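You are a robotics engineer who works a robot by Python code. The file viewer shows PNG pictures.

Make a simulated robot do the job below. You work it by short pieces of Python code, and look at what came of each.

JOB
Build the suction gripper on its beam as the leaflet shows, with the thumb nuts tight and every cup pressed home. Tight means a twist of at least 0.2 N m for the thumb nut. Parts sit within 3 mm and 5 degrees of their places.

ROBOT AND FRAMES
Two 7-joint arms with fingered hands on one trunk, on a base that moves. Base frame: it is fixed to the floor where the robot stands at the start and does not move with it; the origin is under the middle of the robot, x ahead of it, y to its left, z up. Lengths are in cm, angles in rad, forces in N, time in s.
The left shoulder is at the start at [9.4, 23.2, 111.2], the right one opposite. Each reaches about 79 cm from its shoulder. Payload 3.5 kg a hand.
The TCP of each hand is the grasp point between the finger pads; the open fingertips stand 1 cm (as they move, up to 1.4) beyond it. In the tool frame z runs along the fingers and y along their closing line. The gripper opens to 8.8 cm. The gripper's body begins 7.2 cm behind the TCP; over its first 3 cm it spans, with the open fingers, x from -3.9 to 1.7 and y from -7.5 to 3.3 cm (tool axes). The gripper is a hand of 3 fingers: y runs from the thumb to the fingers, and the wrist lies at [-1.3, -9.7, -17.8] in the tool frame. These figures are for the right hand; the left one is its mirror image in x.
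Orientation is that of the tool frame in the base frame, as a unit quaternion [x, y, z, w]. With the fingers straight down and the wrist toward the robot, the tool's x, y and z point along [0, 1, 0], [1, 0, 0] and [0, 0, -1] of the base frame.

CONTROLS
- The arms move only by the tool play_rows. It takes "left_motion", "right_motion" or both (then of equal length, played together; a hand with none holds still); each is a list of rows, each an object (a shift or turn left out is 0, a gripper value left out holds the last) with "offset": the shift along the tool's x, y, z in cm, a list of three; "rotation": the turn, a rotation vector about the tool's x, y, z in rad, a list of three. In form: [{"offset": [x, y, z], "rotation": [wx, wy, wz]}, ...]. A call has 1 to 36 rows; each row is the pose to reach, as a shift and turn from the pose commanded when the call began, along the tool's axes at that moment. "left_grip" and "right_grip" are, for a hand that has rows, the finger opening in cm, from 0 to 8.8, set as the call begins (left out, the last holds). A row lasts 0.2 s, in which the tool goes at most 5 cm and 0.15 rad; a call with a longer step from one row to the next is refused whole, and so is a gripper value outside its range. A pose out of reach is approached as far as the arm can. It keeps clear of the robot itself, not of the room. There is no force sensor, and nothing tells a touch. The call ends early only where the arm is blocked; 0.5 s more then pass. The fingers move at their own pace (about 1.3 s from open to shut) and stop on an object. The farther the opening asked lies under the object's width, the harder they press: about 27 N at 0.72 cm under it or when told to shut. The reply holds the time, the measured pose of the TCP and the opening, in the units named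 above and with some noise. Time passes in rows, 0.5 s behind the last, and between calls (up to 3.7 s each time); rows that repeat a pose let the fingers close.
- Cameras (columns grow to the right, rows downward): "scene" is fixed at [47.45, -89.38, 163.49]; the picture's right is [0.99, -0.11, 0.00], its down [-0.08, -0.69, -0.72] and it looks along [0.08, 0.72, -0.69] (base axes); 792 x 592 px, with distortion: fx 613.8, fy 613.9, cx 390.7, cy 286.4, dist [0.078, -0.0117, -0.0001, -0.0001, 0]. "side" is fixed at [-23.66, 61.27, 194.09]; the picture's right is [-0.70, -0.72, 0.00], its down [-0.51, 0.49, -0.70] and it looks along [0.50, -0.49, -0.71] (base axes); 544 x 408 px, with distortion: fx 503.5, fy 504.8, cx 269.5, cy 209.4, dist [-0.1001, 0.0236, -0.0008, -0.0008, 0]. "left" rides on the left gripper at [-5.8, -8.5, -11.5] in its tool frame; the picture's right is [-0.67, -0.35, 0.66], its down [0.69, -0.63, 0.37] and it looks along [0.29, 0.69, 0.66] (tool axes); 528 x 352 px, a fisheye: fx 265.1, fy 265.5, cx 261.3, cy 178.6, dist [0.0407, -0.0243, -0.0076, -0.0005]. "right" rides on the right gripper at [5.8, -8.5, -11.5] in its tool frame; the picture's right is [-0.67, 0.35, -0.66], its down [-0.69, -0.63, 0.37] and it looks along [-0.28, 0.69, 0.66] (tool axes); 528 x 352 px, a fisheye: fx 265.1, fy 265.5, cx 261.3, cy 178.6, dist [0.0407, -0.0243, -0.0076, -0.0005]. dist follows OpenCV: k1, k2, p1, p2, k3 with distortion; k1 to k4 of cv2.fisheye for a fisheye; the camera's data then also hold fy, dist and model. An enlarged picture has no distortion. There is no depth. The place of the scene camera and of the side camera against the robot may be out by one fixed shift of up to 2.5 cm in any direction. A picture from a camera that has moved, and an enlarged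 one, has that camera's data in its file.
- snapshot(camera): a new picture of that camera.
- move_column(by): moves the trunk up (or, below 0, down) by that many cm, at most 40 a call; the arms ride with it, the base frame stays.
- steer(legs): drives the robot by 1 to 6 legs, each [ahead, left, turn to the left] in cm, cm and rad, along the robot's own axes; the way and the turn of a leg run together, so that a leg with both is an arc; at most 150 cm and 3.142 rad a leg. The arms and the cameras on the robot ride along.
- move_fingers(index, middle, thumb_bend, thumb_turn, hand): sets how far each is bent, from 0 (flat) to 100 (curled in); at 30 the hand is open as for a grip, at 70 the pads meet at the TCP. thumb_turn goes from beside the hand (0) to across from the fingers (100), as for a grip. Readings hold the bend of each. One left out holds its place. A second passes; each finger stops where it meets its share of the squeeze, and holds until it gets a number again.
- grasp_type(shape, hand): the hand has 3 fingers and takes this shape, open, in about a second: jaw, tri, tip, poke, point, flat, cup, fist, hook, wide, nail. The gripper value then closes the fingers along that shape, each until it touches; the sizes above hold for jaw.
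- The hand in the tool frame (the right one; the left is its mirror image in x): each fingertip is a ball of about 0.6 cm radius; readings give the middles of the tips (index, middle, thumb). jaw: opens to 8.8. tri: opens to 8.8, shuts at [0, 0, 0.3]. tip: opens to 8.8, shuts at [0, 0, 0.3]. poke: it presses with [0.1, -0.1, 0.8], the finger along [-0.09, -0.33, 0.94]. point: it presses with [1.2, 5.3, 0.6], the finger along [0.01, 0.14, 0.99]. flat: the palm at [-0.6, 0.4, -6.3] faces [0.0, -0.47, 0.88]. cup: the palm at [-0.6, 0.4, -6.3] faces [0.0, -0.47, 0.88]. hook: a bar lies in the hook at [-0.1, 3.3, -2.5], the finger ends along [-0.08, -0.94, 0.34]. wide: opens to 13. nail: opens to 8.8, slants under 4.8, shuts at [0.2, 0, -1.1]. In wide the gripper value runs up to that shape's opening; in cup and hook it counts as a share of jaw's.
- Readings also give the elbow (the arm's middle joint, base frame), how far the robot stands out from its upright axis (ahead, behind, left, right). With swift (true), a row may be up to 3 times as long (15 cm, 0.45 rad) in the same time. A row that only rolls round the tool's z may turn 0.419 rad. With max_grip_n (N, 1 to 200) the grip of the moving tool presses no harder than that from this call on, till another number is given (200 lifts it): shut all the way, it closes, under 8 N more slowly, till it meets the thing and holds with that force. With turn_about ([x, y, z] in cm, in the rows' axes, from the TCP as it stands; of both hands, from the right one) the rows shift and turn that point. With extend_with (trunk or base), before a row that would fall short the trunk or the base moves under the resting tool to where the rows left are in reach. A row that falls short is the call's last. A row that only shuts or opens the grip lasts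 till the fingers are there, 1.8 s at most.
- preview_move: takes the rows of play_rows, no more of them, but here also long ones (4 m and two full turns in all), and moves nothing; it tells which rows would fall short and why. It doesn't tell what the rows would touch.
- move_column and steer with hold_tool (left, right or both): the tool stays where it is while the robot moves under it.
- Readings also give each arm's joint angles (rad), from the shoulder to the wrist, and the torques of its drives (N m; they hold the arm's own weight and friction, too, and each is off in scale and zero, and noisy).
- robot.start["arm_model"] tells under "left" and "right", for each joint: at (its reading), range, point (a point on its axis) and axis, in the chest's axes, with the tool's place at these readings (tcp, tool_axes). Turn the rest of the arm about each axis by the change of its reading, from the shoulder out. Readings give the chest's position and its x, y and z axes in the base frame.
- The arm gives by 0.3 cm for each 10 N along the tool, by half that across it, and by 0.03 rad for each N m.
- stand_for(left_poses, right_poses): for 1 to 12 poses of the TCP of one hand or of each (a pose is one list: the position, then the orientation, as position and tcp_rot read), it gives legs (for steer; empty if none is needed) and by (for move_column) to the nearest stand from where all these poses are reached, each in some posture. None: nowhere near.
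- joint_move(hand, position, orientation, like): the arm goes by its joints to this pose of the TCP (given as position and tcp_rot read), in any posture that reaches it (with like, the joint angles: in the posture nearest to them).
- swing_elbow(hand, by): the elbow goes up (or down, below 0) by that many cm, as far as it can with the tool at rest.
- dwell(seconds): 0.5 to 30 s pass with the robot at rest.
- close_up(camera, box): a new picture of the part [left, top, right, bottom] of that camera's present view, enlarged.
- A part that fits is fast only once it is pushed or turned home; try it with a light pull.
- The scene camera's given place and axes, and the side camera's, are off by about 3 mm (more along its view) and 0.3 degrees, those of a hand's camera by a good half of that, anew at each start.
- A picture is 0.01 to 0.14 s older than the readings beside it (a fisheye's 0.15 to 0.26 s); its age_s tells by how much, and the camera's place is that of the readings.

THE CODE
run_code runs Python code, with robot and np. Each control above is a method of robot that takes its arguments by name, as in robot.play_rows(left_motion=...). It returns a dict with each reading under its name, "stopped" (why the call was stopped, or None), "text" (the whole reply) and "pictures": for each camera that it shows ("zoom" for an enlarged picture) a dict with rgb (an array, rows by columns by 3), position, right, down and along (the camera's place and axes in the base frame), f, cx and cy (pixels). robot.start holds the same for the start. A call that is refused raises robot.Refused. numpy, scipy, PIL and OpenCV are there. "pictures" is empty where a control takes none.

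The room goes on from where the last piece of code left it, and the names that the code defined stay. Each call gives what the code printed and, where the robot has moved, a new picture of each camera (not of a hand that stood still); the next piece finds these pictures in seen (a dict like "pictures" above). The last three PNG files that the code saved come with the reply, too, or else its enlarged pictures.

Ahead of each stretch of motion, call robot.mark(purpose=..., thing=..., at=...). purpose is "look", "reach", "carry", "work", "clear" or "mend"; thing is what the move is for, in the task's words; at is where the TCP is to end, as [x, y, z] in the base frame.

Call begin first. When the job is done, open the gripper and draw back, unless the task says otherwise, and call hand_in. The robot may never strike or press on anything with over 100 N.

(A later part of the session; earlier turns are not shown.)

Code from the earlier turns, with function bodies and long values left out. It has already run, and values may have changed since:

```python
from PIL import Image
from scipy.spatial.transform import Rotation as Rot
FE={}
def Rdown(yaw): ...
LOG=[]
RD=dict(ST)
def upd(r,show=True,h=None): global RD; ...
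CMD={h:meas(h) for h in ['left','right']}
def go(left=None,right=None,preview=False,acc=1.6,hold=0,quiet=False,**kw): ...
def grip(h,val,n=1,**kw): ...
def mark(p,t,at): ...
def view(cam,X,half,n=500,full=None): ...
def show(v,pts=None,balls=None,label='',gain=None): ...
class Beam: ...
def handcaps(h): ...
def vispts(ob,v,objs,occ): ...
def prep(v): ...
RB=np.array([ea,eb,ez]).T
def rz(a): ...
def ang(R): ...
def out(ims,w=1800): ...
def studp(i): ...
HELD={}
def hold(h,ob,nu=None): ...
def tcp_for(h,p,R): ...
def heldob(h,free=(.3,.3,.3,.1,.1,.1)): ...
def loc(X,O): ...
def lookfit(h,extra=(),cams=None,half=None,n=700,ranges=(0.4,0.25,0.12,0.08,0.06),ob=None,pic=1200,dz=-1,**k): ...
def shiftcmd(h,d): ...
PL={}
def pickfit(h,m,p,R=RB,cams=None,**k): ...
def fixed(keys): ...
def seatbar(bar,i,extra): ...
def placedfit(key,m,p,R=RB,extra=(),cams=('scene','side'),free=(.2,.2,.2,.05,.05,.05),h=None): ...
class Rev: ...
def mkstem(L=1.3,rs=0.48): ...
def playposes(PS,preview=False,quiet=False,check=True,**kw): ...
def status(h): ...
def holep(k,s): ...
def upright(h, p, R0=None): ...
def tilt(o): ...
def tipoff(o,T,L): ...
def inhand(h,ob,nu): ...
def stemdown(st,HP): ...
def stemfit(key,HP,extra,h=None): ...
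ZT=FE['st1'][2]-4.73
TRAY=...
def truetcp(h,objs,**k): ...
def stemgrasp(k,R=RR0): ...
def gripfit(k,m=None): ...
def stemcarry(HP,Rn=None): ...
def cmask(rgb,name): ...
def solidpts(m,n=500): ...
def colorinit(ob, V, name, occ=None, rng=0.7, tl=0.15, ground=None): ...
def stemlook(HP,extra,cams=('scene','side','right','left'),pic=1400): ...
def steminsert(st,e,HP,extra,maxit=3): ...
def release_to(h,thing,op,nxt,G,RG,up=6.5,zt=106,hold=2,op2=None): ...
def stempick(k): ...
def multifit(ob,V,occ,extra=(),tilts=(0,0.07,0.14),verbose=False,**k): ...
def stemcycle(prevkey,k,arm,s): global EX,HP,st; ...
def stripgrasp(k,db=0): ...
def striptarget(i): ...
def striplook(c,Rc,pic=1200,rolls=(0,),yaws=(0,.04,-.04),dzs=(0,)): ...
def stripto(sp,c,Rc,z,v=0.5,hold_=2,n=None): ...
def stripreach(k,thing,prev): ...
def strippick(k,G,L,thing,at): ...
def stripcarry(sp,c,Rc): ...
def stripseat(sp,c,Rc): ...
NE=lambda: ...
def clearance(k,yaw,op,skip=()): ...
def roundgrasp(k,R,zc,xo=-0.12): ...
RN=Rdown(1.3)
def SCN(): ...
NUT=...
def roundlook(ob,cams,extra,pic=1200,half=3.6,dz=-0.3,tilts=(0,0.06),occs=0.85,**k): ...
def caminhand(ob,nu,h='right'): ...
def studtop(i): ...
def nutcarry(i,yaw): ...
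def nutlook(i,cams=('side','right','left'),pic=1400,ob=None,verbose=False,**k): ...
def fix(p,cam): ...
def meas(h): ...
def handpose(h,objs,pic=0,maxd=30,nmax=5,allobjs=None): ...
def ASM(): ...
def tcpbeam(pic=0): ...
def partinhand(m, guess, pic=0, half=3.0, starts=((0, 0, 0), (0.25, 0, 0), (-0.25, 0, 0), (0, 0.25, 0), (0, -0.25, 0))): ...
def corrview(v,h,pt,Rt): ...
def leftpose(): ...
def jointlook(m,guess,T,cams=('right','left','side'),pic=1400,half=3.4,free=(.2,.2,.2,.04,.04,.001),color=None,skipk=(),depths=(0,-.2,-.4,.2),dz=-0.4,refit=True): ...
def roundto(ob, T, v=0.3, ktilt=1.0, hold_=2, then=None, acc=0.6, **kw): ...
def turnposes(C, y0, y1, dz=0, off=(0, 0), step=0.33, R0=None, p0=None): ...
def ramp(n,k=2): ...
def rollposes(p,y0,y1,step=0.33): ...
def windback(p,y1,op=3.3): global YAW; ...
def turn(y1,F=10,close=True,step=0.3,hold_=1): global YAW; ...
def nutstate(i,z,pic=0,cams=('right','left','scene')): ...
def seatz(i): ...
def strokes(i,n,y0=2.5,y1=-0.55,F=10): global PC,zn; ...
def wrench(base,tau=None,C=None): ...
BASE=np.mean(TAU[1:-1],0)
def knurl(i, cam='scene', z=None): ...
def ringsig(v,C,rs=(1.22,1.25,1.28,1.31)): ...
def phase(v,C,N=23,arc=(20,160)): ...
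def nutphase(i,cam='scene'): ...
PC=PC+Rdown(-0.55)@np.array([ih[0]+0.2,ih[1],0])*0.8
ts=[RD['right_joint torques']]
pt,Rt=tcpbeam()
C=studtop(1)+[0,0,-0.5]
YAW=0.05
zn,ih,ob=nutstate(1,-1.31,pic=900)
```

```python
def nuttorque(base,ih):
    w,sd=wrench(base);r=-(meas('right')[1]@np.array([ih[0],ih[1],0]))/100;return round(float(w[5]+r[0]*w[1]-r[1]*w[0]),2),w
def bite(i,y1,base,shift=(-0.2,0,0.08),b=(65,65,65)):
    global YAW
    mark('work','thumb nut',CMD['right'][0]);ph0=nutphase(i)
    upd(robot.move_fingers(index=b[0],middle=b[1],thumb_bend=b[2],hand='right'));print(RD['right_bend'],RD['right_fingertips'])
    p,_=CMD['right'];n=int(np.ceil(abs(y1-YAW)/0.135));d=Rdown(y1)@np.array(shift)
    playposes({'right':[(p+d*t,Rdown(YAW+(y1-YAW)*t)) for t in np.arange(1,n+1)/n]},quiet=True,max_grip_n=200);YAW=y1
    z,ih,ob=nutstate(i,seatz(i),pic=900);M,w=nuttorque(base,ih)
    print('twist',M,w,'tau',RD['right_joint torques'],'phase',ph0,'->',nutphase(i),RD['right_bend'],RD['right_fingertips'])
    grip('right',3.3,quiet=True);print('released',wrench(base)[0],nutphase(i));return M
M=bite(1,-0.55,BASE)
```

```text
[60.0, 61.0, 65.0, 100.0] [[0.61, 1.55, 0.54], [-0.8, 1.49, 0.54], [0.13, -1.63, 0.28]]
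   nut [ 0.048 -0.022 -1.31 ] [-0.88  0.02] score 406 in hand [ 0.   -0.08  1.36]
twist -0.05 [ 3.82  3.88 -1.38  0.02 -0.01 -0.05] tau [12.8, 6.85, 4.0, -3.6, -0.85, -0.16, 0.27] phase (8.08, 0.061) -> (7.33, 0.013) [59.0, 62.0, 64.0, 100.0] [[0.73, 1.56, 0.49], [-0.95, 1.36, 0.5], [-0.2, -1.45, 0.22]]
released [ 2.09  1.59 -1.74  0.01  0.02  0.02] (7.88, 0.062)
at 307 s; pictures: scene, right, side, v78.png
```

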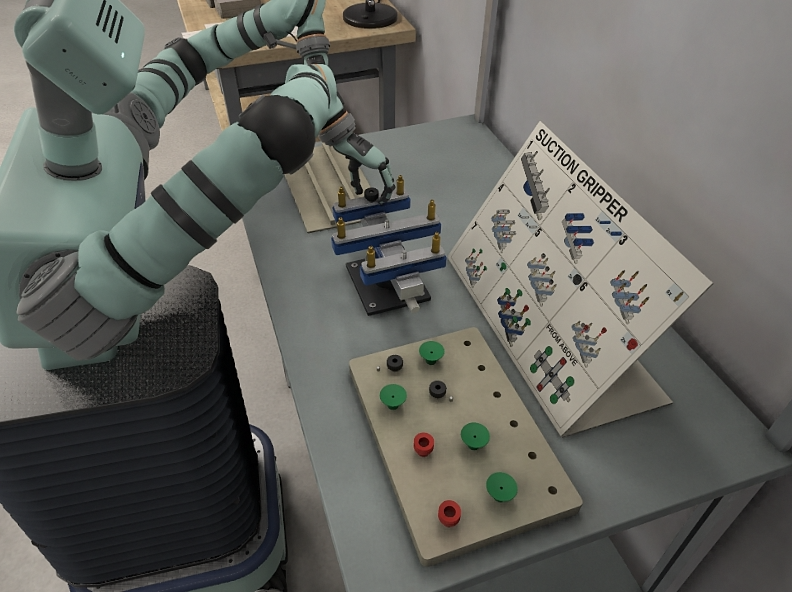

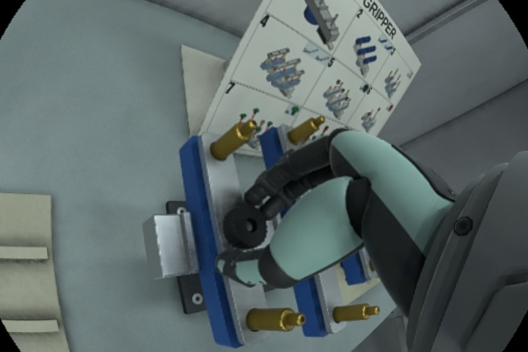

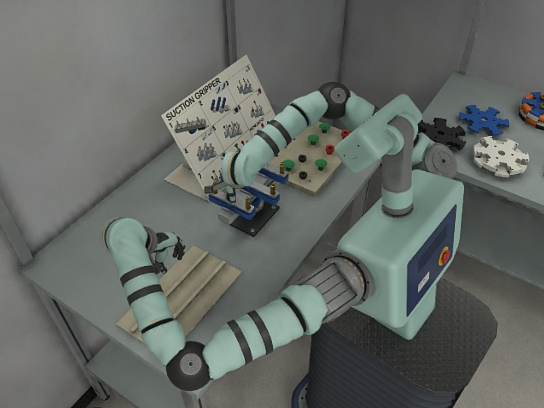

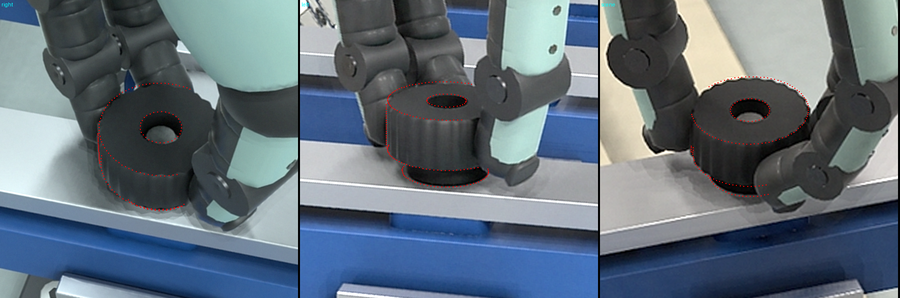

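```python
def bite(i,y1,base,pic=900):
    global YAW
    mark('work','thumb nut',CMD['right'][0]);ph0=nutphase(i)
    grip('right',0,max_grip_n=200,quiet=True)
    turn(y1,close=False,step=0.16,hold_=0)
    z,ih,ob=nutstate(i,seatz(i),pic=pic);M,w=nuttorque(base,ih)
    print('twist',M,w,'phase',ph0,'->',nutphase(i),RD['right_bend'])
    grip('right',3.3,quiet=True);print('released',wrench(base)[0],nutphase(i));return M
def rebite(i,y0,xt=-0.15,zt=1.25):
    global PC
    z,ih,ob=nutstate(i,seatz(i));PC=CMD['right'][0]+Rdown(YAW)@np.array([ih[0]-xt,ih[1],ih[2]-zt])*0.8
    p0=CMD['right'][0];y_=YAW;n=int(np.ceil(abs(y0-y_)/0.13))+1
    playposes({'right':[(p0+(PC-p0)*t,Rdown(y_+(y0-y_)*t)) for t in ramp(n,2)]+[(PC,Rdown(y0))]},quiet=True);globals()['YAW']=y0
    return nutstate(i,seatz(i))[1]
ih=rebite(1,-0.03)
if -0.33<ih[0]<-0.03:M=bite(1,-0.55,BASE)
```

```text
nut [ 0.033  0.013 -1.3  ] [-0.38 -0.5 ] score 496 in hand [0.01 0.11 1.2 ]
   nut [ 0.02  -0.013 -1.298] [0.02 0.4 ] score 537 in hand [-0.16 -0.02  1.3 ]
t 310.9 yaw -0.55 tau [12.76, 7.06, 3.21, -2.19, 0.37, -0.74, 0.06] tips [[0.78, 1.14, 0.32], [-0.75, 1.49, 0.44], [-0.73, -1.52, 0.13]] open 1.36
   nut [ 0.007 -0.019 -1.32 ] [ 0.26 -0.12] score 414 in hand [-0.4   0.11  1.15]
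twist -0.16 [-2.37 -3.44  0.15  0.01  0.01 -0.17] phase (7.89, 0.064) -> (8.3, 0.032) [65.0, 62.0, 60.0, 100.0]
released [ 1.61  1.7  -1.07  0.02  0.01  0.06] (7.68, 0.061)
at 312 s; pictures: scene, side, v79.png
```

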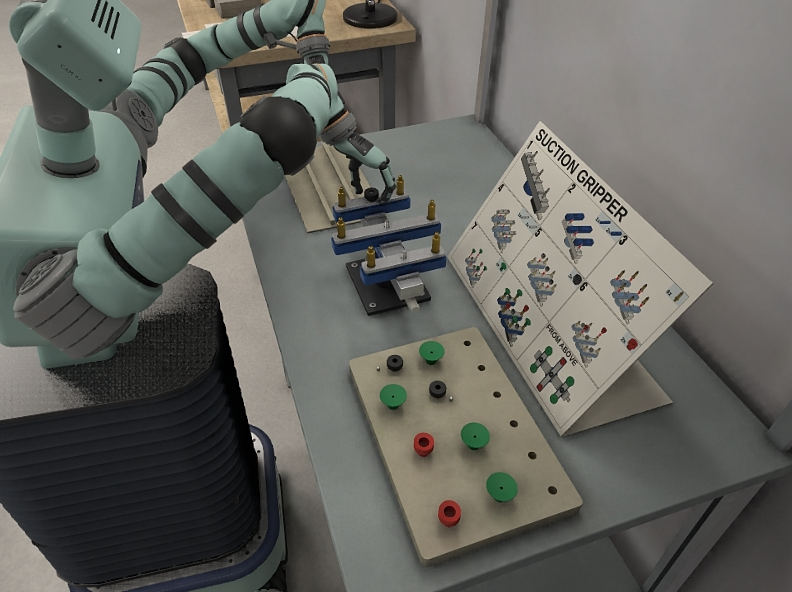

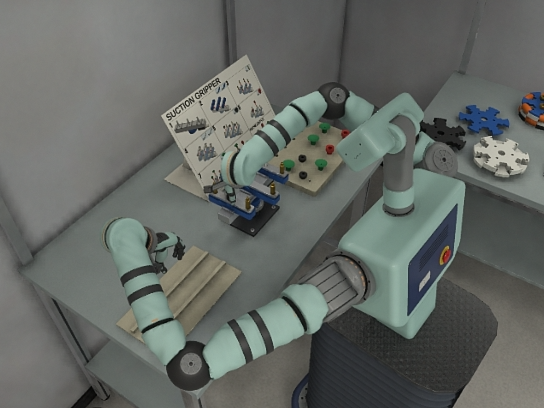

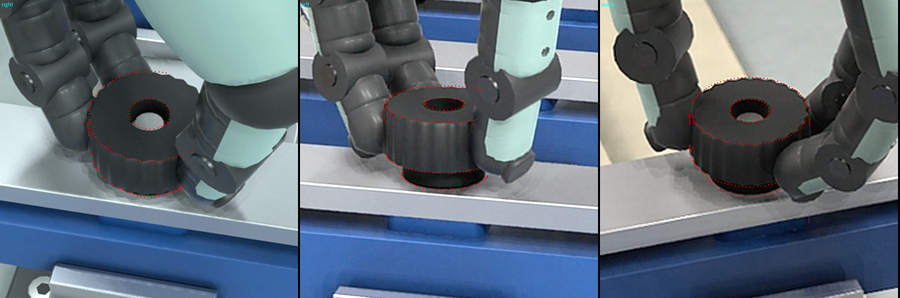

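```python
PL['n1']={'m':NUT,'p':studtop(1)+[0,0,-1.305],'R':RB.copy()}
def nutreach(k,yaw):
    global RN
    p0,R0=CMD['right'];RN=Rdown(yaw);G=roundgrasp(k,RN,1.05,-0.12)
    mark('reach','thumb nut',G)
    go(right=[(np.r_[p0[:2],106.5],R0,3,3),(np.r_[G[:2],105],RN,4.6,7),(G+[0,0,4],RN,3),(G+[0,0,0.6],RN,1.1)],hold=2,acc=1.4,right_grip=3.6)
    pt,Rt=handpose('right',SCN(),maxd=35);print('nut in hand',Rt.T@(FE[k]-pt),'true-cmd',pt-CMD['right'][0]);CMD['right']=(pt,RN)
    go(right=[(G,RN,0.5)],max_grip_n=10,quiet=True)
    upd(robot.move_fingers(index=62,middle=62,thumb_bend=63,hand='right'));print(RD['right_bend'],RD['right_fingertips'])
    TRAY.pop(k)
    pl,Rl,o=partinhand(NUT,(np.array([-0.1,0.05,1.38]),np.diag([1,-1,-1.])),pic=400)
    cam=np.array([5.8,-8.5,-11.5]);r_=pl-cam;pl=cam+r_*(1.38-cam[2])/r_[2];print('in hand',pl,np.degrees(Rl[:2,2]),o['score'])
    HELD['right']=(NUT,pl,np.diag([1,-1,-1.]));return pl,Rl
ih=nutreach('n2',0.75)
```

```text
right t 317.5 pos [ 61.22 -35.39  89.4 ] err [-0.09 -0.13  0.01] [-2. -4. -3.] open 3.5 q [ 1.24  1.52 -1.11  1.96  1.75 -0.87  0.36] tips [[0.58, 2.37, 0.27], [-0.9, 2.38, 0.26], [-0.13, -2.37, 0.37]]
nut in hand [-0.07   0.205  0.398] true-cmd [-0.117 -0.175  0.077]
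[63.0, 64.0, 62.0, 100.0] [[0.5, 1.51, 0.25], [-0.99, 1.27, 0.26], [0.1, -1.87, 0.34]]
in hand [-0.255  0.221  1.38 ] [-0.378 -3.752] 110.21880046836831
at 319 s; pictures: scene, right, side, v80.png
```

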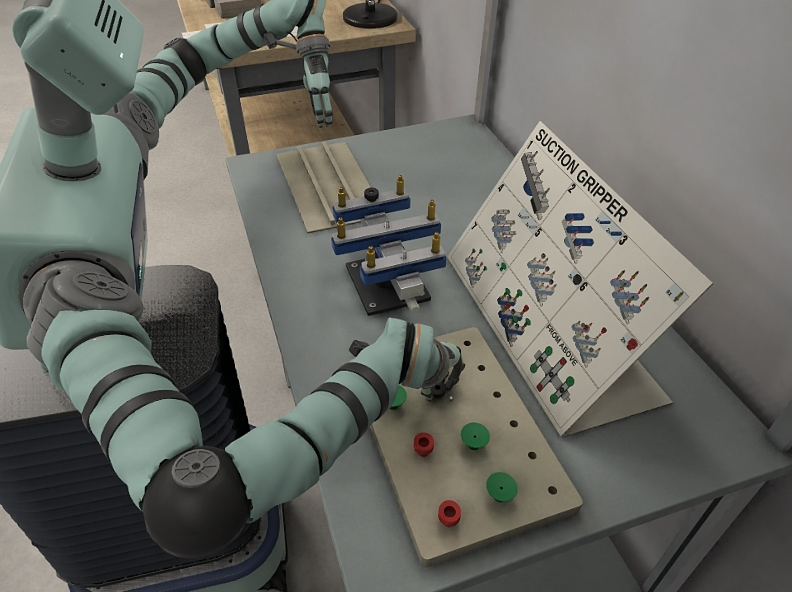

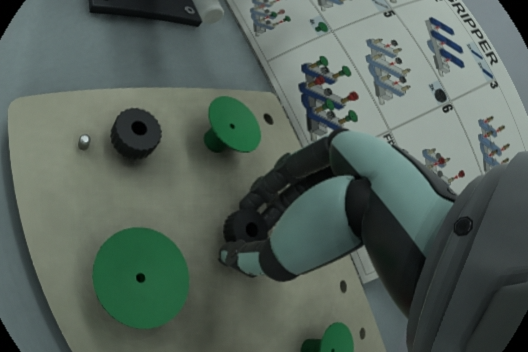

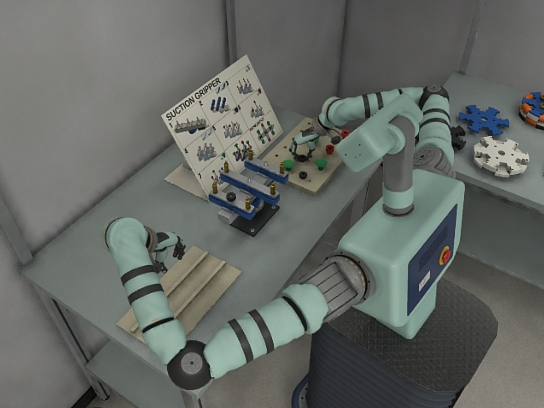

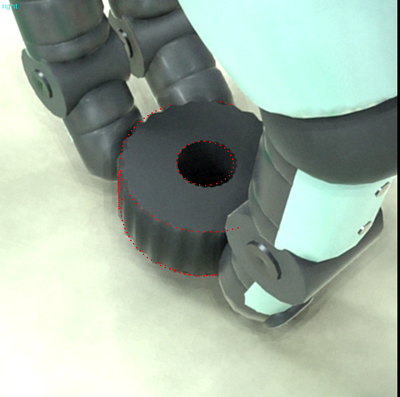

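```python
def traylook(m,k,pic=1200,cams=('right','side','scene'),color=None,free=(.2,.2,.2,.08,.08,.001),tl=(0,0.06)):
    pt,Rt=handpose('right',SCN(),maxd=35);ob={'m':m,'p':np.r_[FE[k][:2],ZT],'R':RB.copy(),'free':list(free)};V=[]
    for c in cams:
        v=view(c,ob['p']+m.c,3.4,600)
        V.append(corrview(v,c,pt,Rt) if c=='right' else v)
    occ=handcaps('right');occ[:,:3]+=pt-meas('right')[0];occ[:,3]*=0.8
    ob,vs,nu=multifit(ob,V,occ,tilts=tl,campr=(.01,.0003),thr=0.14)
    if pic:out([show(v,v['pts']) for v in vs],pic)
    ih=(Rt.T@(ob['p']-pt),Rt.T@ob['R']);print(k,loc(ob['p'],np.r_[FE[k][:2],ZT]),tilt(ob),'in hand',ih[0].round(2),np.degrees(ih[1][:2,2]).round(1),'true-cmd',(pt-CMD['right'][0]).round(2),'score',round(ob['score']))
    CMD['right']=(pt,CMD['right'][1]);hold('right',ob);return ob,ih
nut,ih=traylook(NUT,'n2',1500)
```

```text
n2 [0.066 0.034 0.083] [-4.97 -3.14] in hand [-0.19  0.16  1.23] [-0.6 -6. ] true-cmd [-0.11 -0.   -0.04] score 353
at 319 s; pictures: v81.png
```

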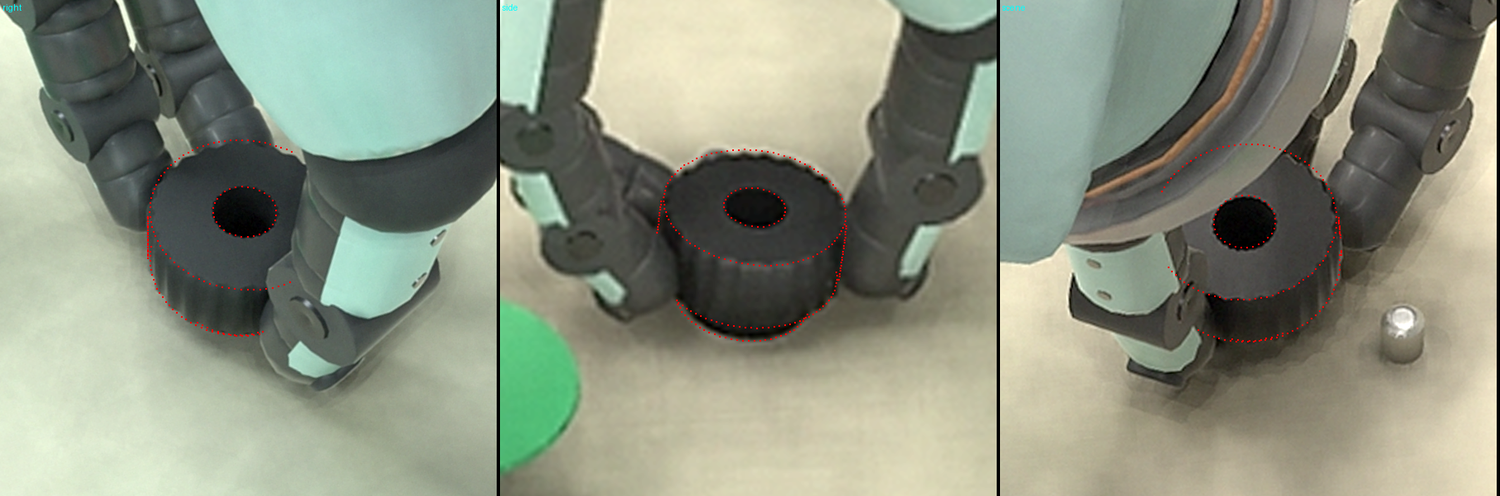

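```python
def nutcarry(i,yaw,bias):
    p0,R0=CMD['right'];pT,RT=upright('right',studtop(i)+[0,0,0.7]+bias,Rdown(yaw))
    mark('carry','thumb nut',pT-[0,0,1.5])
    go(right=[(p0+[0,0,1.2],R0,0.8),(np.r_[p0[:2],107],R0,4,7),(np.r_[pT[:2],107],RT,4.6,3),(pT+[0,0,1.2],RT,2),(pT,RT,0.8)],acc=1.3,hold=2)
nutcarry(2,2.25,np.array([0.03,0.15,0]))
nut,e,ih,tp=jointlook(NUT,ih,studtop(2),pic=1500,depths=(0,-.2,.2),free=(.2,.2,.2,.08,.08,.001))
```

```text
right t 325.0 pos [ 56.76  -7.84 101.74] err [ 0.2   0.22 -0.02] [-1. -5. -1.] open 1.76 q [ 1.77  0.61 -1.04  1.28  2.64 -1.89 -0.44] tips [[0.54, 1.64, 0.43], [-0.93, 1.45, 0.31], [0.1, -1.61, 0.27]]
off [0.184 0.111 0.61 ] tilt [-1.51  2.11] score [251, 173, 256] in hand [-0.1   0.3   1.35] [ 0.1 -3.7] true-cmd [ 0.27 -0.04  0.04]
at 325 s; pictures: scene, right, side, v82.png
```

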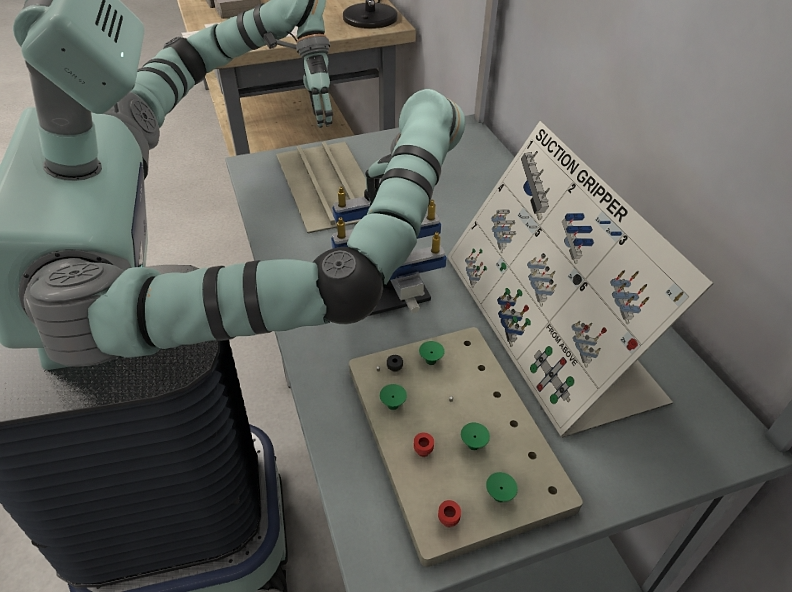

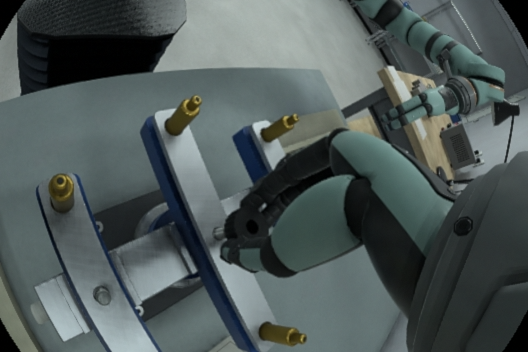

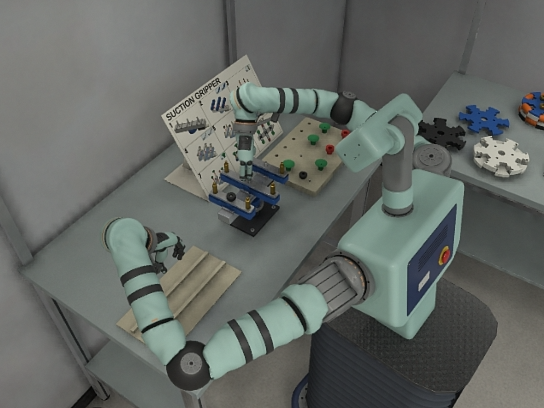

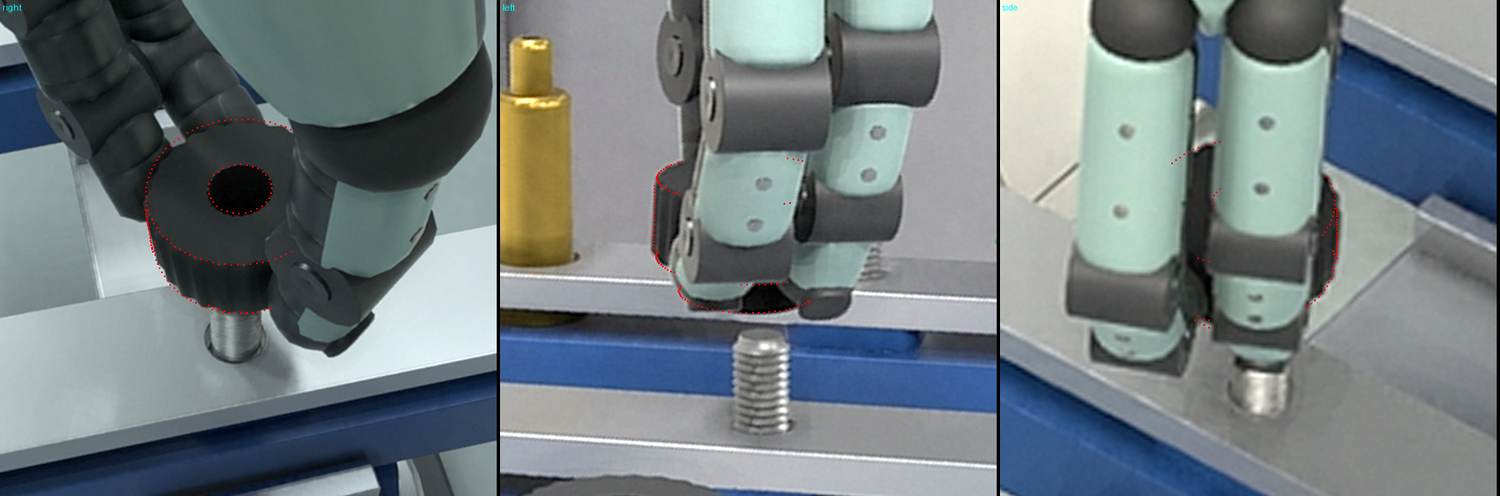

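```python
def nutset(i,nut,e,ih):
    for it in range(3):
        if np.hypot(*e[:2])<(0.12 if it else 0.09):break
        roundto(nut,studtop(i)+[0,0,0.2],ktilt=0.7)
        nut,e,ih,tp=jointlook(NUT,ih,studtop(i),depths=(0,.15,-.15),pic=0)
    else:raise RuntimeError('not aligned')
    roundto(nut,studtop(i)+[0,0,0.1]+RB@(e*[.3,.3,0]),ktilt=0.5,then=(0.6,0.25))
    nut,e,ih,tp=jointlook(NUT,ih,studtop(i),depths=(0,-.25),pic=0)
    if e[2]>-0.3:jointlook(NUT,ih,studtop(i),depths=(0,-.25,-.5));raise RuntimeError('caught')
    p0,R0=CMD['right'];go(right=[(p0+[0,0,-0.9-e[2]],R0,0.2)],acc=0.5,hold=2,quiet=True)
    return jointlook(NUT,ih,studtop(i),depths=(0,-.25),pic=1200)
nut,e,ih,tp=nutset(2,nut,e,ih)
print([l for l in LOG[-1]['text'].split('\n') if 'allow' in l])
```

```text
off [-0.047 -0.031  0.166] tilt [-1.19  0.46] score [259, 228, 225] in hand [-0.3   0.26  1.38] [ 0.8 -3.2] true-cmd [ 0.06 -0.18  0.03]
off [-0.041 -0.051 -0.516] tilt [-0.63  0.83] score [205, 245] in hand [-0.33  0.35  1.23] [ 0.5 -2.9] true-cmd [ 0.08 -0.32 -0.13]
off [-0.035 -0.013 -0.781] tilt [1.54 0.55] score [251, 188] in hand [-0.23  0.3   1.26] [-1.2 -4.1] true-cmd [ 0.12 -0.18  0.02]
["right joints allow a turn about the tool's z of: [3.316, -0.349]"]
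at 329 s; pictures: scene, right, side, v83.png
```

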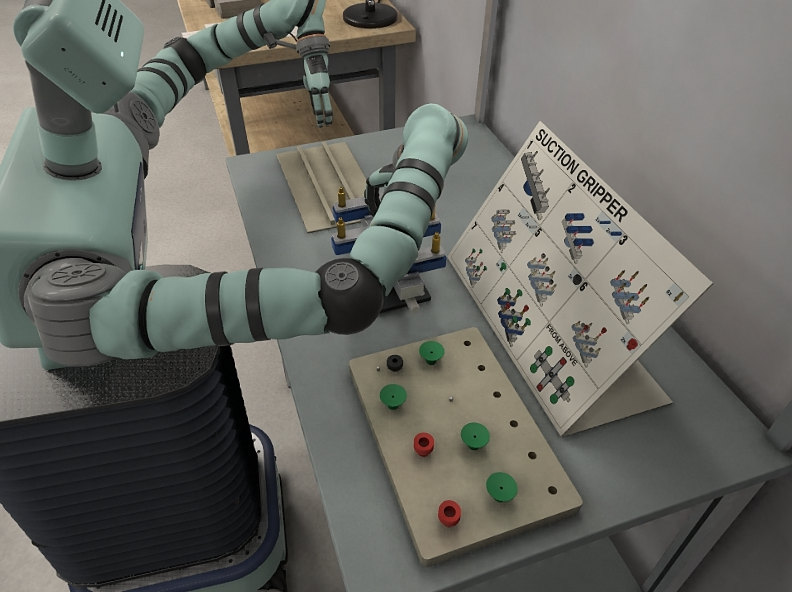

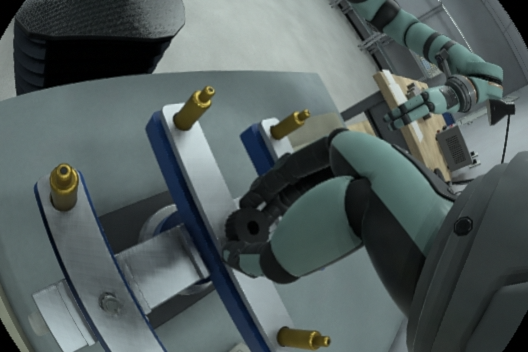

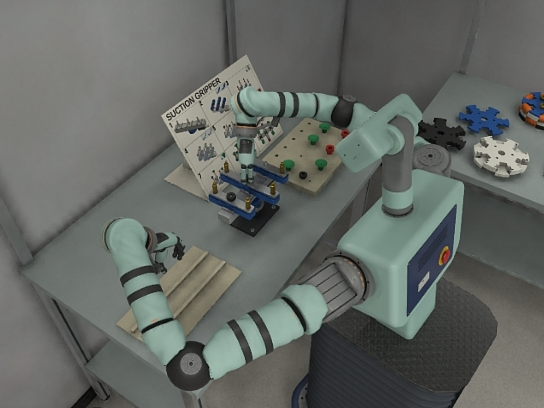

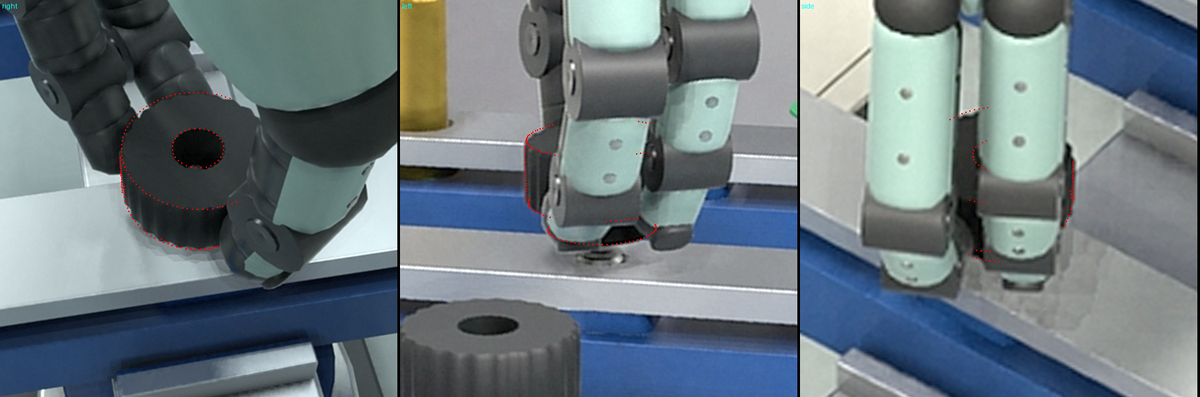

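```python
def firstturn(i,y0,y1,off):
    global YAW,PC,zn
    p0,R0=CMD['right'];mark('work','thumb nut',p0);w=Rot.from_matrix(R0@Rdown(y0).T).as_rotvec()
    p1=np.r_[studtop(i)[:2]-off[:2],p0[2]-0.02];n=int(np.ceil((y0-y1)/0.142))+2;ps=[]
    for t in ramp(n):
        y=y0+(y1-y0)*t;f=min(1,2.5*t);ps.append((p0+(p1-p0)*f,rz(y-y0)@Rot.from_rotvec(w*(1-f)).as_matrix()@Rdown(y0)))
    playposes({'right':ps+[ps[-1]]});YAW=y1
    zn,ih,ob=nutstate(i,-0.85,pic=900)
    PC=CMD['right'][0]+Rdown(y1)@np.array([ih[0]+0.15,ih[1],0])*0.5+[0,0,1.45-ih[2]];return ih
ih=firstturn(2,2.25,-0.8,np.array([0.1,-0.1]))
for y in(2.35,2.45):playposes({'right':rollposes(PC,YAW,y,0.36)},preview=True)
```

```text
right t 334.1 pos [ 56.53  -8.03 100.26] err [-0.04 -0.06 -0.02] [  0. -11.  -4.] open 1.87 q [ 2.4   0.44 -1.87  1.54  2.38 -1.9   2.93] tips [[0.47, 1.7, 0.39], [-0.93, 1.45, 0.31], [0.06, -1.66, 0.3]]
   nut [-0.01  -0.02  -0.855] [0.58 0.19] score 360 in hand [0.05 0.05 1.34]
11 rows: right hand would fall short: row 11 (row 11: joint 5, 7 at its end (1 is at the shoulder); short by 0.1 cm and 2.688 rad; another posture of the arm reaches the last pose; with extend_with the robot looks for a place from which the rows are in reach)
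12 rows: right hand would fall short: row 11, 12 (row 11: joint 5, 7 at its end (1 is at the shoulder); short by 0.2 cm and 2.705 rad; another posture of the arm reaches the last pose; with extend_with the robot looks for a place from which the rows are in reach)
at 334 s; pictures: scene, right, side, v84.png
```

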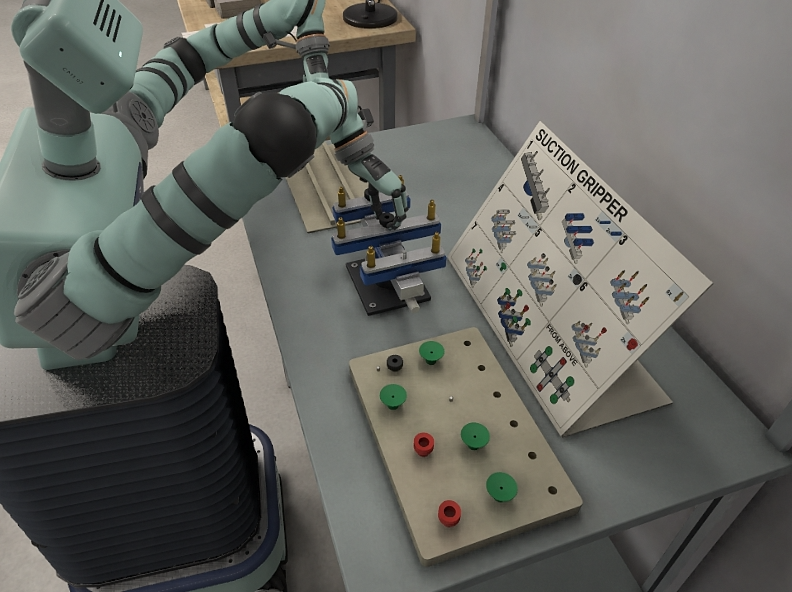

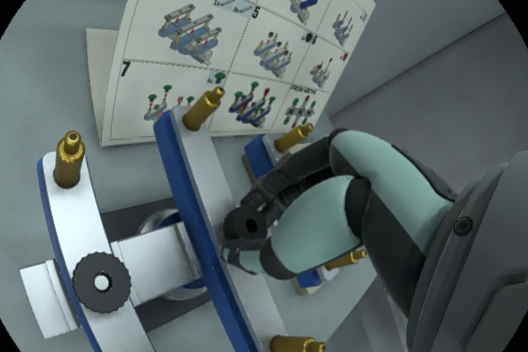

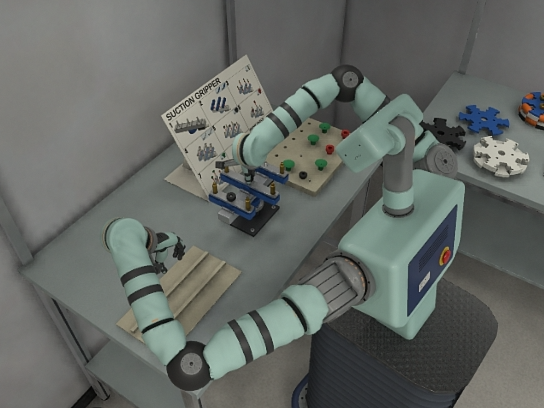

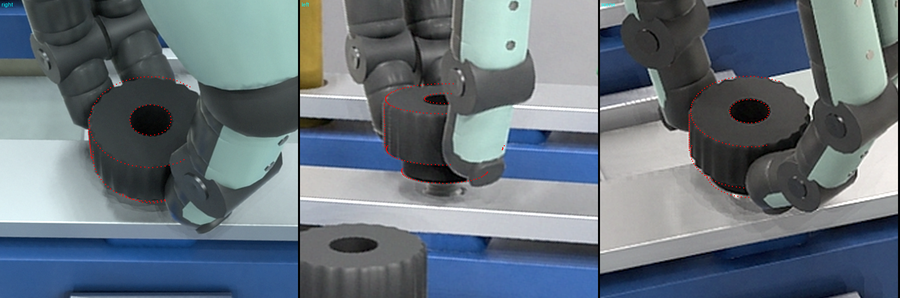

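```python
def torows(h,poses):
    p0,R0=CMD[h];rows=[];prev=np.zeros(3)
    for p,R in poses:
        w=Rot.from_matrix(R0.T@R).as_rotvec();a=np.linalg.norm(w)
        if a>1e-6:
            w2=w*(1-2*np.pi/a)
            if np.linalg.norm(w2-prev)<np.linalg.norm(w-prev):w=w2
        prev=w;rows.append({'offset':[float(x) for x in R0.T@(p-p0)],'rotation':[float(x) for x in w]})
    return rows
t=playposes({'right':rollposes(PC,YAW,2.4,0.36)},preview=True)
print('seat',seatz(2));TAU=[RD['right_joint torques']]
if 'every row' in t:strokes(2,6,2.4,-0.8)
```

```text
11 rows: every row is in reach
seat -1.3053990645043143
t 341.8 yaw -0.8 tau [13.67, 5.61, 3.49, -5.05, -1.25, -0.09, 0.35] tips [[0.51, 1.63, 0.44], [-1.01, 1.28, 0.3], [-0.1, -1.56, 0.29]] open 1.57
   nut [ 0.001 -0.002 -0.926] [0.01 0.34] score 283 in hand [0.15 0.19 1.19]
t 349.7 yaw -0.8 tau [14.36, 4.11, 5.22, -4.46, -0.76, 0.6, 0.31] tips [[0.6, 1.45, 0.38], [-0.98, 1.2, 0.32], [-0.14, -1.77, 0.18]] open 1.81
   nut [-0.002 -0.025 -0.974] [0.23 0.73] score 361 in hand [-0.07 -0.03  1.36]
t 357.5 yaw -0.8 tau [14.39, 4.32, 4.92, -4.56, -0.76, 0.57, 0.31] tips [[0.56, 1.47, 0.28], [-0.95, 1.28, 0.43], [0.01, -1.69, 0.15]] open 1.79
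   nut [-0.011 -0.021 -1.032] [0.45 0.2 ] score 373 in hand [-0.23  0.17  1.43]
t 365.4 yaw -0.8 tau [14.34, 4.48, 4.98, -5.14, -0.8, 0.48, 0.24] tips [[0.54, 1.48, 0.39], [-1.07, 1.31, 0.36], [-0.14, -1.63, 0.22]] open 1.8
   nut [-0.006 -0.022 -1.094] [0.34 0.52] score 370 in hand [-0.21  0.05  1.33]
t 373.2 yaw -0.8 tau [13.11, 5.18, 3.64, -5.6, -1.29, 0.33, 0.37] tips [[0.47, 1.57, 0.32], [-1.01, 1.31, 0.35], [-0.12, -1.66, 0.17]] open 1.74
   nut [-0.012 -0.005 -1.15 ] [ 0.59 -0.17] score 371 in hand [-0.07  0.04  1.29]
t 380.9 yaw -0.8 tau [14.19, 5.48, 4.45, -5.46, -1.41, 0.3, 0.35] tips [[0.49, 1.49, 0.24], [-0.92, 1.19, 0.3], [-0.16, -1.69, 0.16]] open 1.72
   nut [-0.005 -0.015 -1.213] [ 0.32 -0.03] score 376 in hand [-0.14 -0.06  1.43]
at 381 s; pictures: scene, side, v85.png
```

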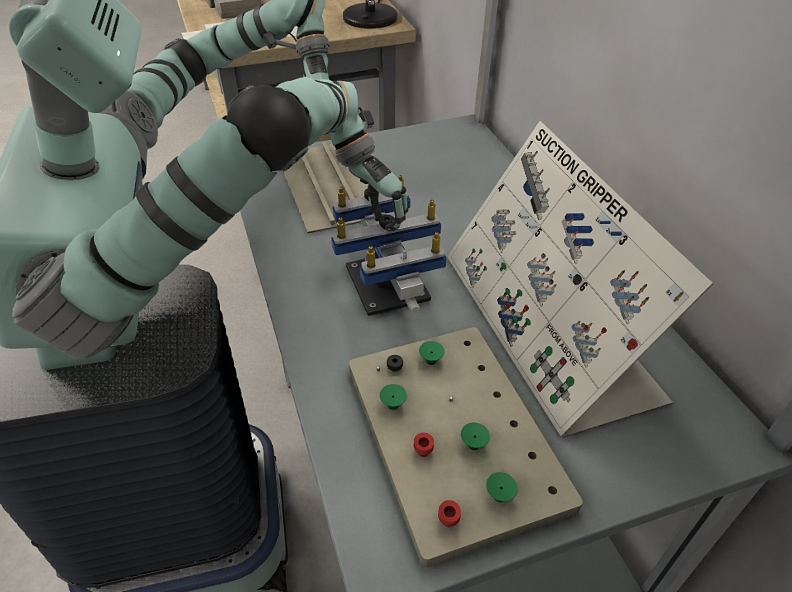

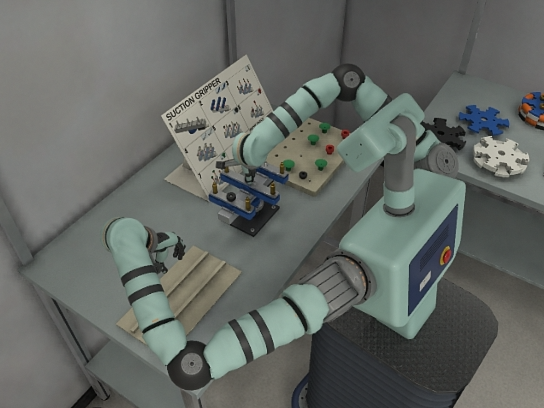

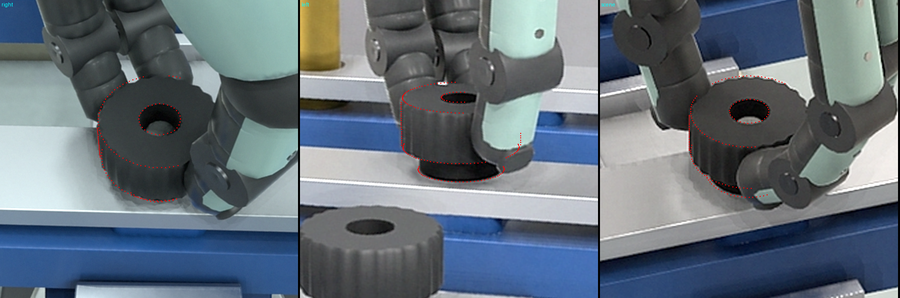

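```python
PC=PC+Rdown(-0.8)@np.array([0.12,0,0])
strokes(2,1,2.4,-0.8,F=12)
BASE=np.mean(TAU[1:],0);print([wrench(BASE,t)[0][5] for t in TAU])
PC=PC-[0,0,0.06]
windback(PC,1.5);z,ih,ob=nutstate(2,zn);turn(-0.8,F=18,step=0.22,hold_=0)
zn,ih,ob=nutstate(2,zn-0.035,pic=900);print(nuttorque(BASE,ih),nutphase(2))
grip('right',3.3,quiet=True);print('released',RD['right_joint torques'],wrench(BASE)[0],nutphase(2));z,ih,ob=nutstate(2,zn)
```

```text
t 389.1 yaw -0.8 tau [14.67, 6.68, 3.82, -7.33, -2.3, 0.2, 0.57] tips [[0.47, 1.63, 0.32], [-1.03, 1.32, 0.29], [-0.08, -1.61, 0.28]] open 1.83
   nut [-0.007  0.006 -1.29 ] [ 0.43 -0.58] score 380 in hand [0.12 0.12 1.43]
[np.float64(-0.03), np.float64(-0.02), np.float64(-0.0), np.float64(-0.01), np.float64(0.05), np.float64(-0.01), np.float64(0.05), np.float64(-0.04)]
   nut [ 0.008  0.045 -1.279] [ 0.15 -0.6 ] score 255 in hand [-0.13 -0.23  1.29]
t 396.6 yaw -0.8 tau [14.93, 4.85, 5.18, -5.87, -1.1, 0.75, 0.5] tips [[0.51, 1.32, 0.24], [-0.99, 1.06, 0.36], [-0.36, -1.8, 0.18]] open 1.41
   nut [ 0.005 -0.014 -1.319] [ 0.08 -0.09] score 383 in hand [-0.06 -0.13  1.54]
(-0.16, array([-0.55,  2.55,  1.  ,  0.01,  0.02, -0.16])) (8.76, 0.026)
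released [12.39, 6.1, 3.15, -3.7, -0.36, -0.35, 0.05] [-4.18 -6.93 -0.69  0.03  0.06  0.09] (7.58, 0.059)
   nut [ 0.003 -0.011 -1.294] [ 0.14 -0.01] score 438 in hand [-0.43 -0.07  1.53]
at 398 s; pictures: scene, right, side, v86.png, v87.png
```

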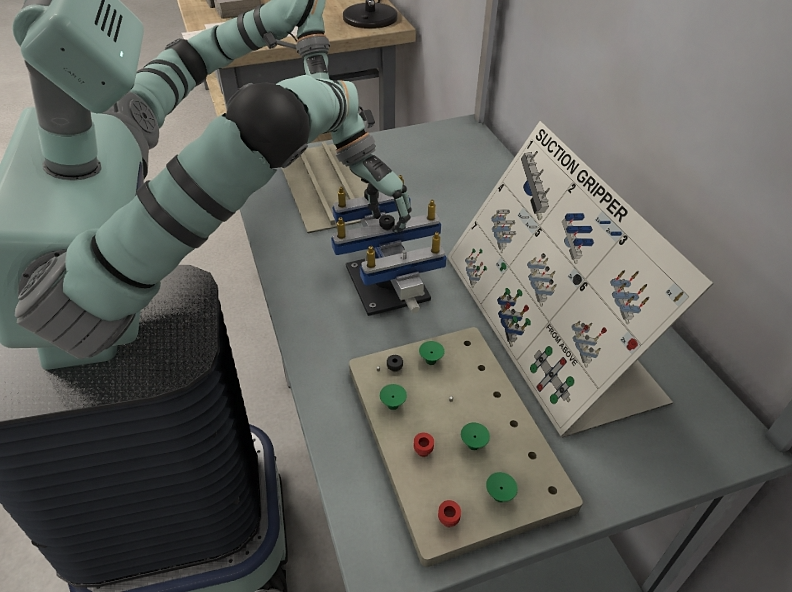

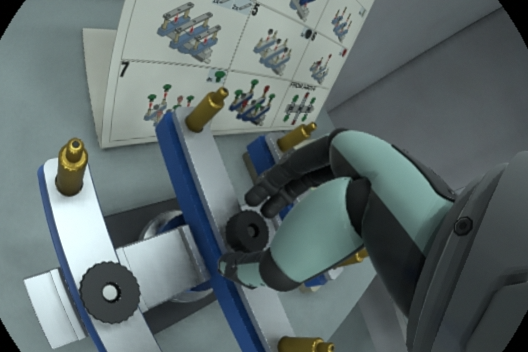

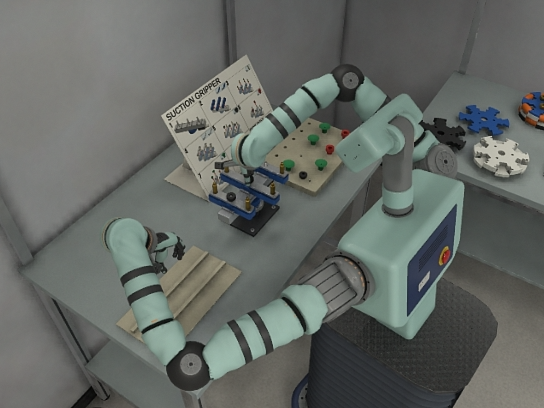

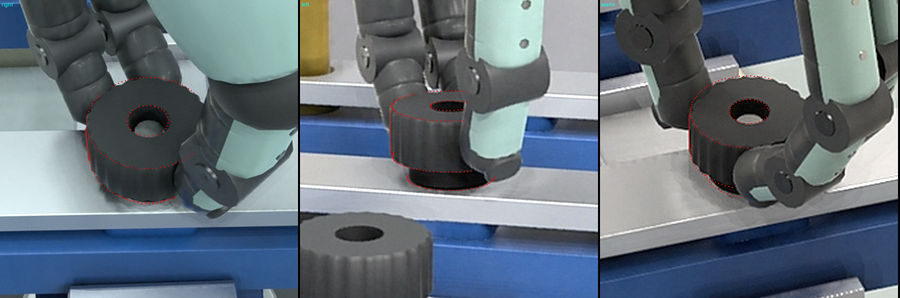

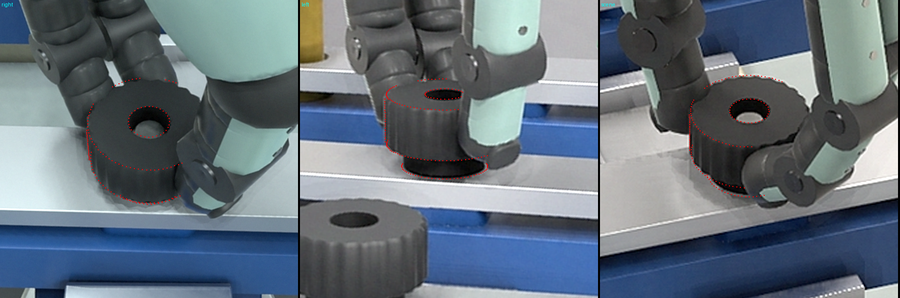

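```python
import inspect
mark('work','thumb nut',CMD['right'][0])
ih=rebite(2,-0.32,xt=-0.09,zt=1.22);print(ih)
print(wrench(BASE))
```

```text
nut [ 0.007 -0.005 -1.296] [-0.04 -0.23] score 436 in hand [-0.43 -0.07  1.53]
   nut [ 0.006  0.001 -1.292] [ 0.21 -0.06] score 547 in hand [-0.05  0.24  0.95]
[-0.054  0.236  0.952]
(array([-4.55, -5.01, -0.4 , -0.05, -0.07,  0.13]), array([0.58, 0.56, 0.65, 0.08, 0.07, 0.06]))
at 399 s; pictures: scene, right, side, 2192_zoom.png, 2193_zoom.png, 2195_zoom.png
```

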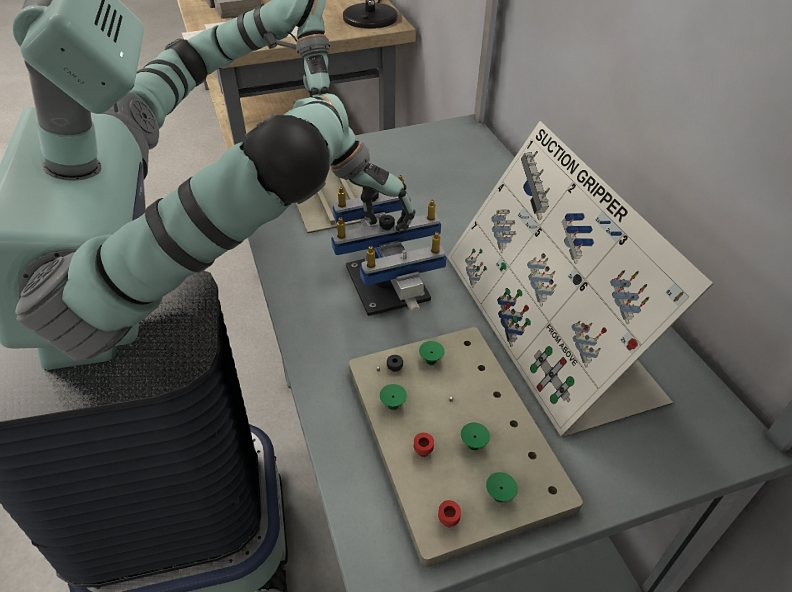

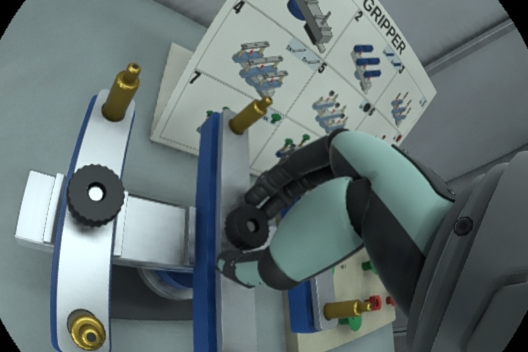

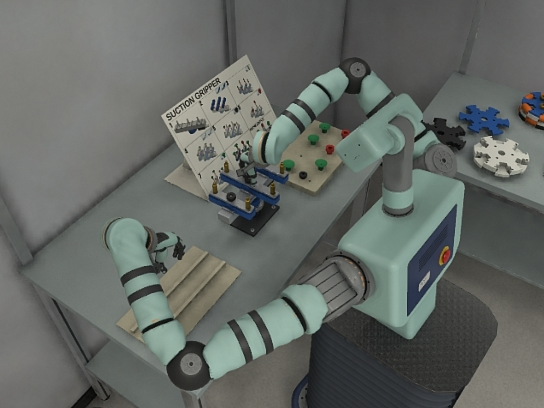

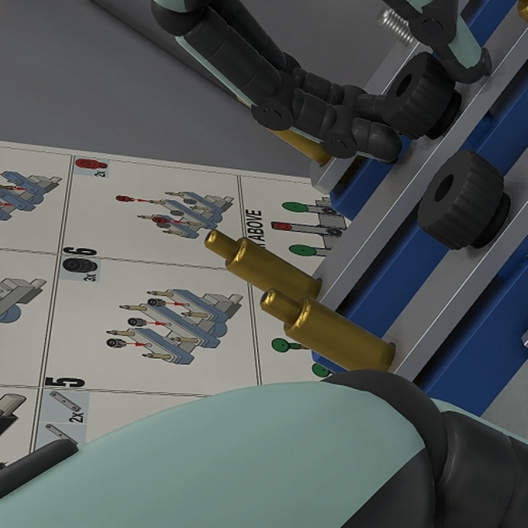

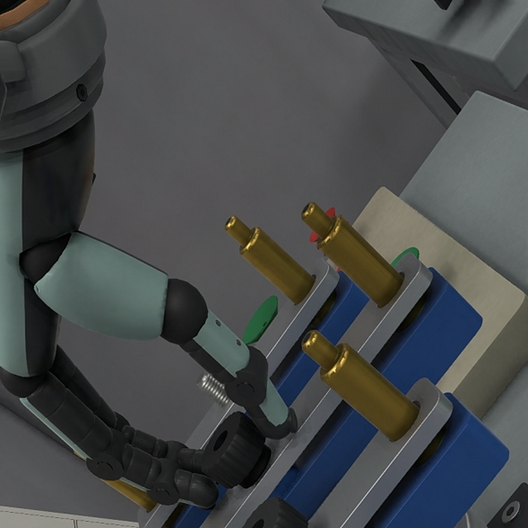

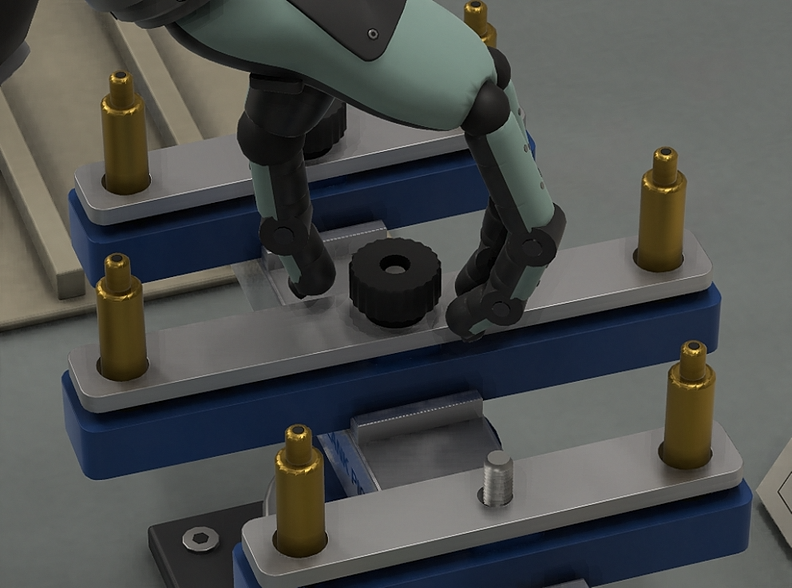

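```python
z,ih,ob=nutstate(2,seatz(2),pic=1200);print(CMD['right'][0],meas('right')[0],tcpbeam()[0],RD['right_fingertips'],RD['right_position'])
```

```text
nut [ 0.001 -0.006 -1.293] [0.43 0.09] score 545 in hand [-0.06  0.24  0.95]
[56.51  -7.98  99.766] [56.45 -7.89 99.56] [56.461 -7.935 99.478] [[0.56, 2.31, 0.35], [-0.9, 2.34, 0.41], [0.03, -2.35, 0.19]] [56.65, -8.14, 99.34]
at 399 s; pictures: v88.png
```

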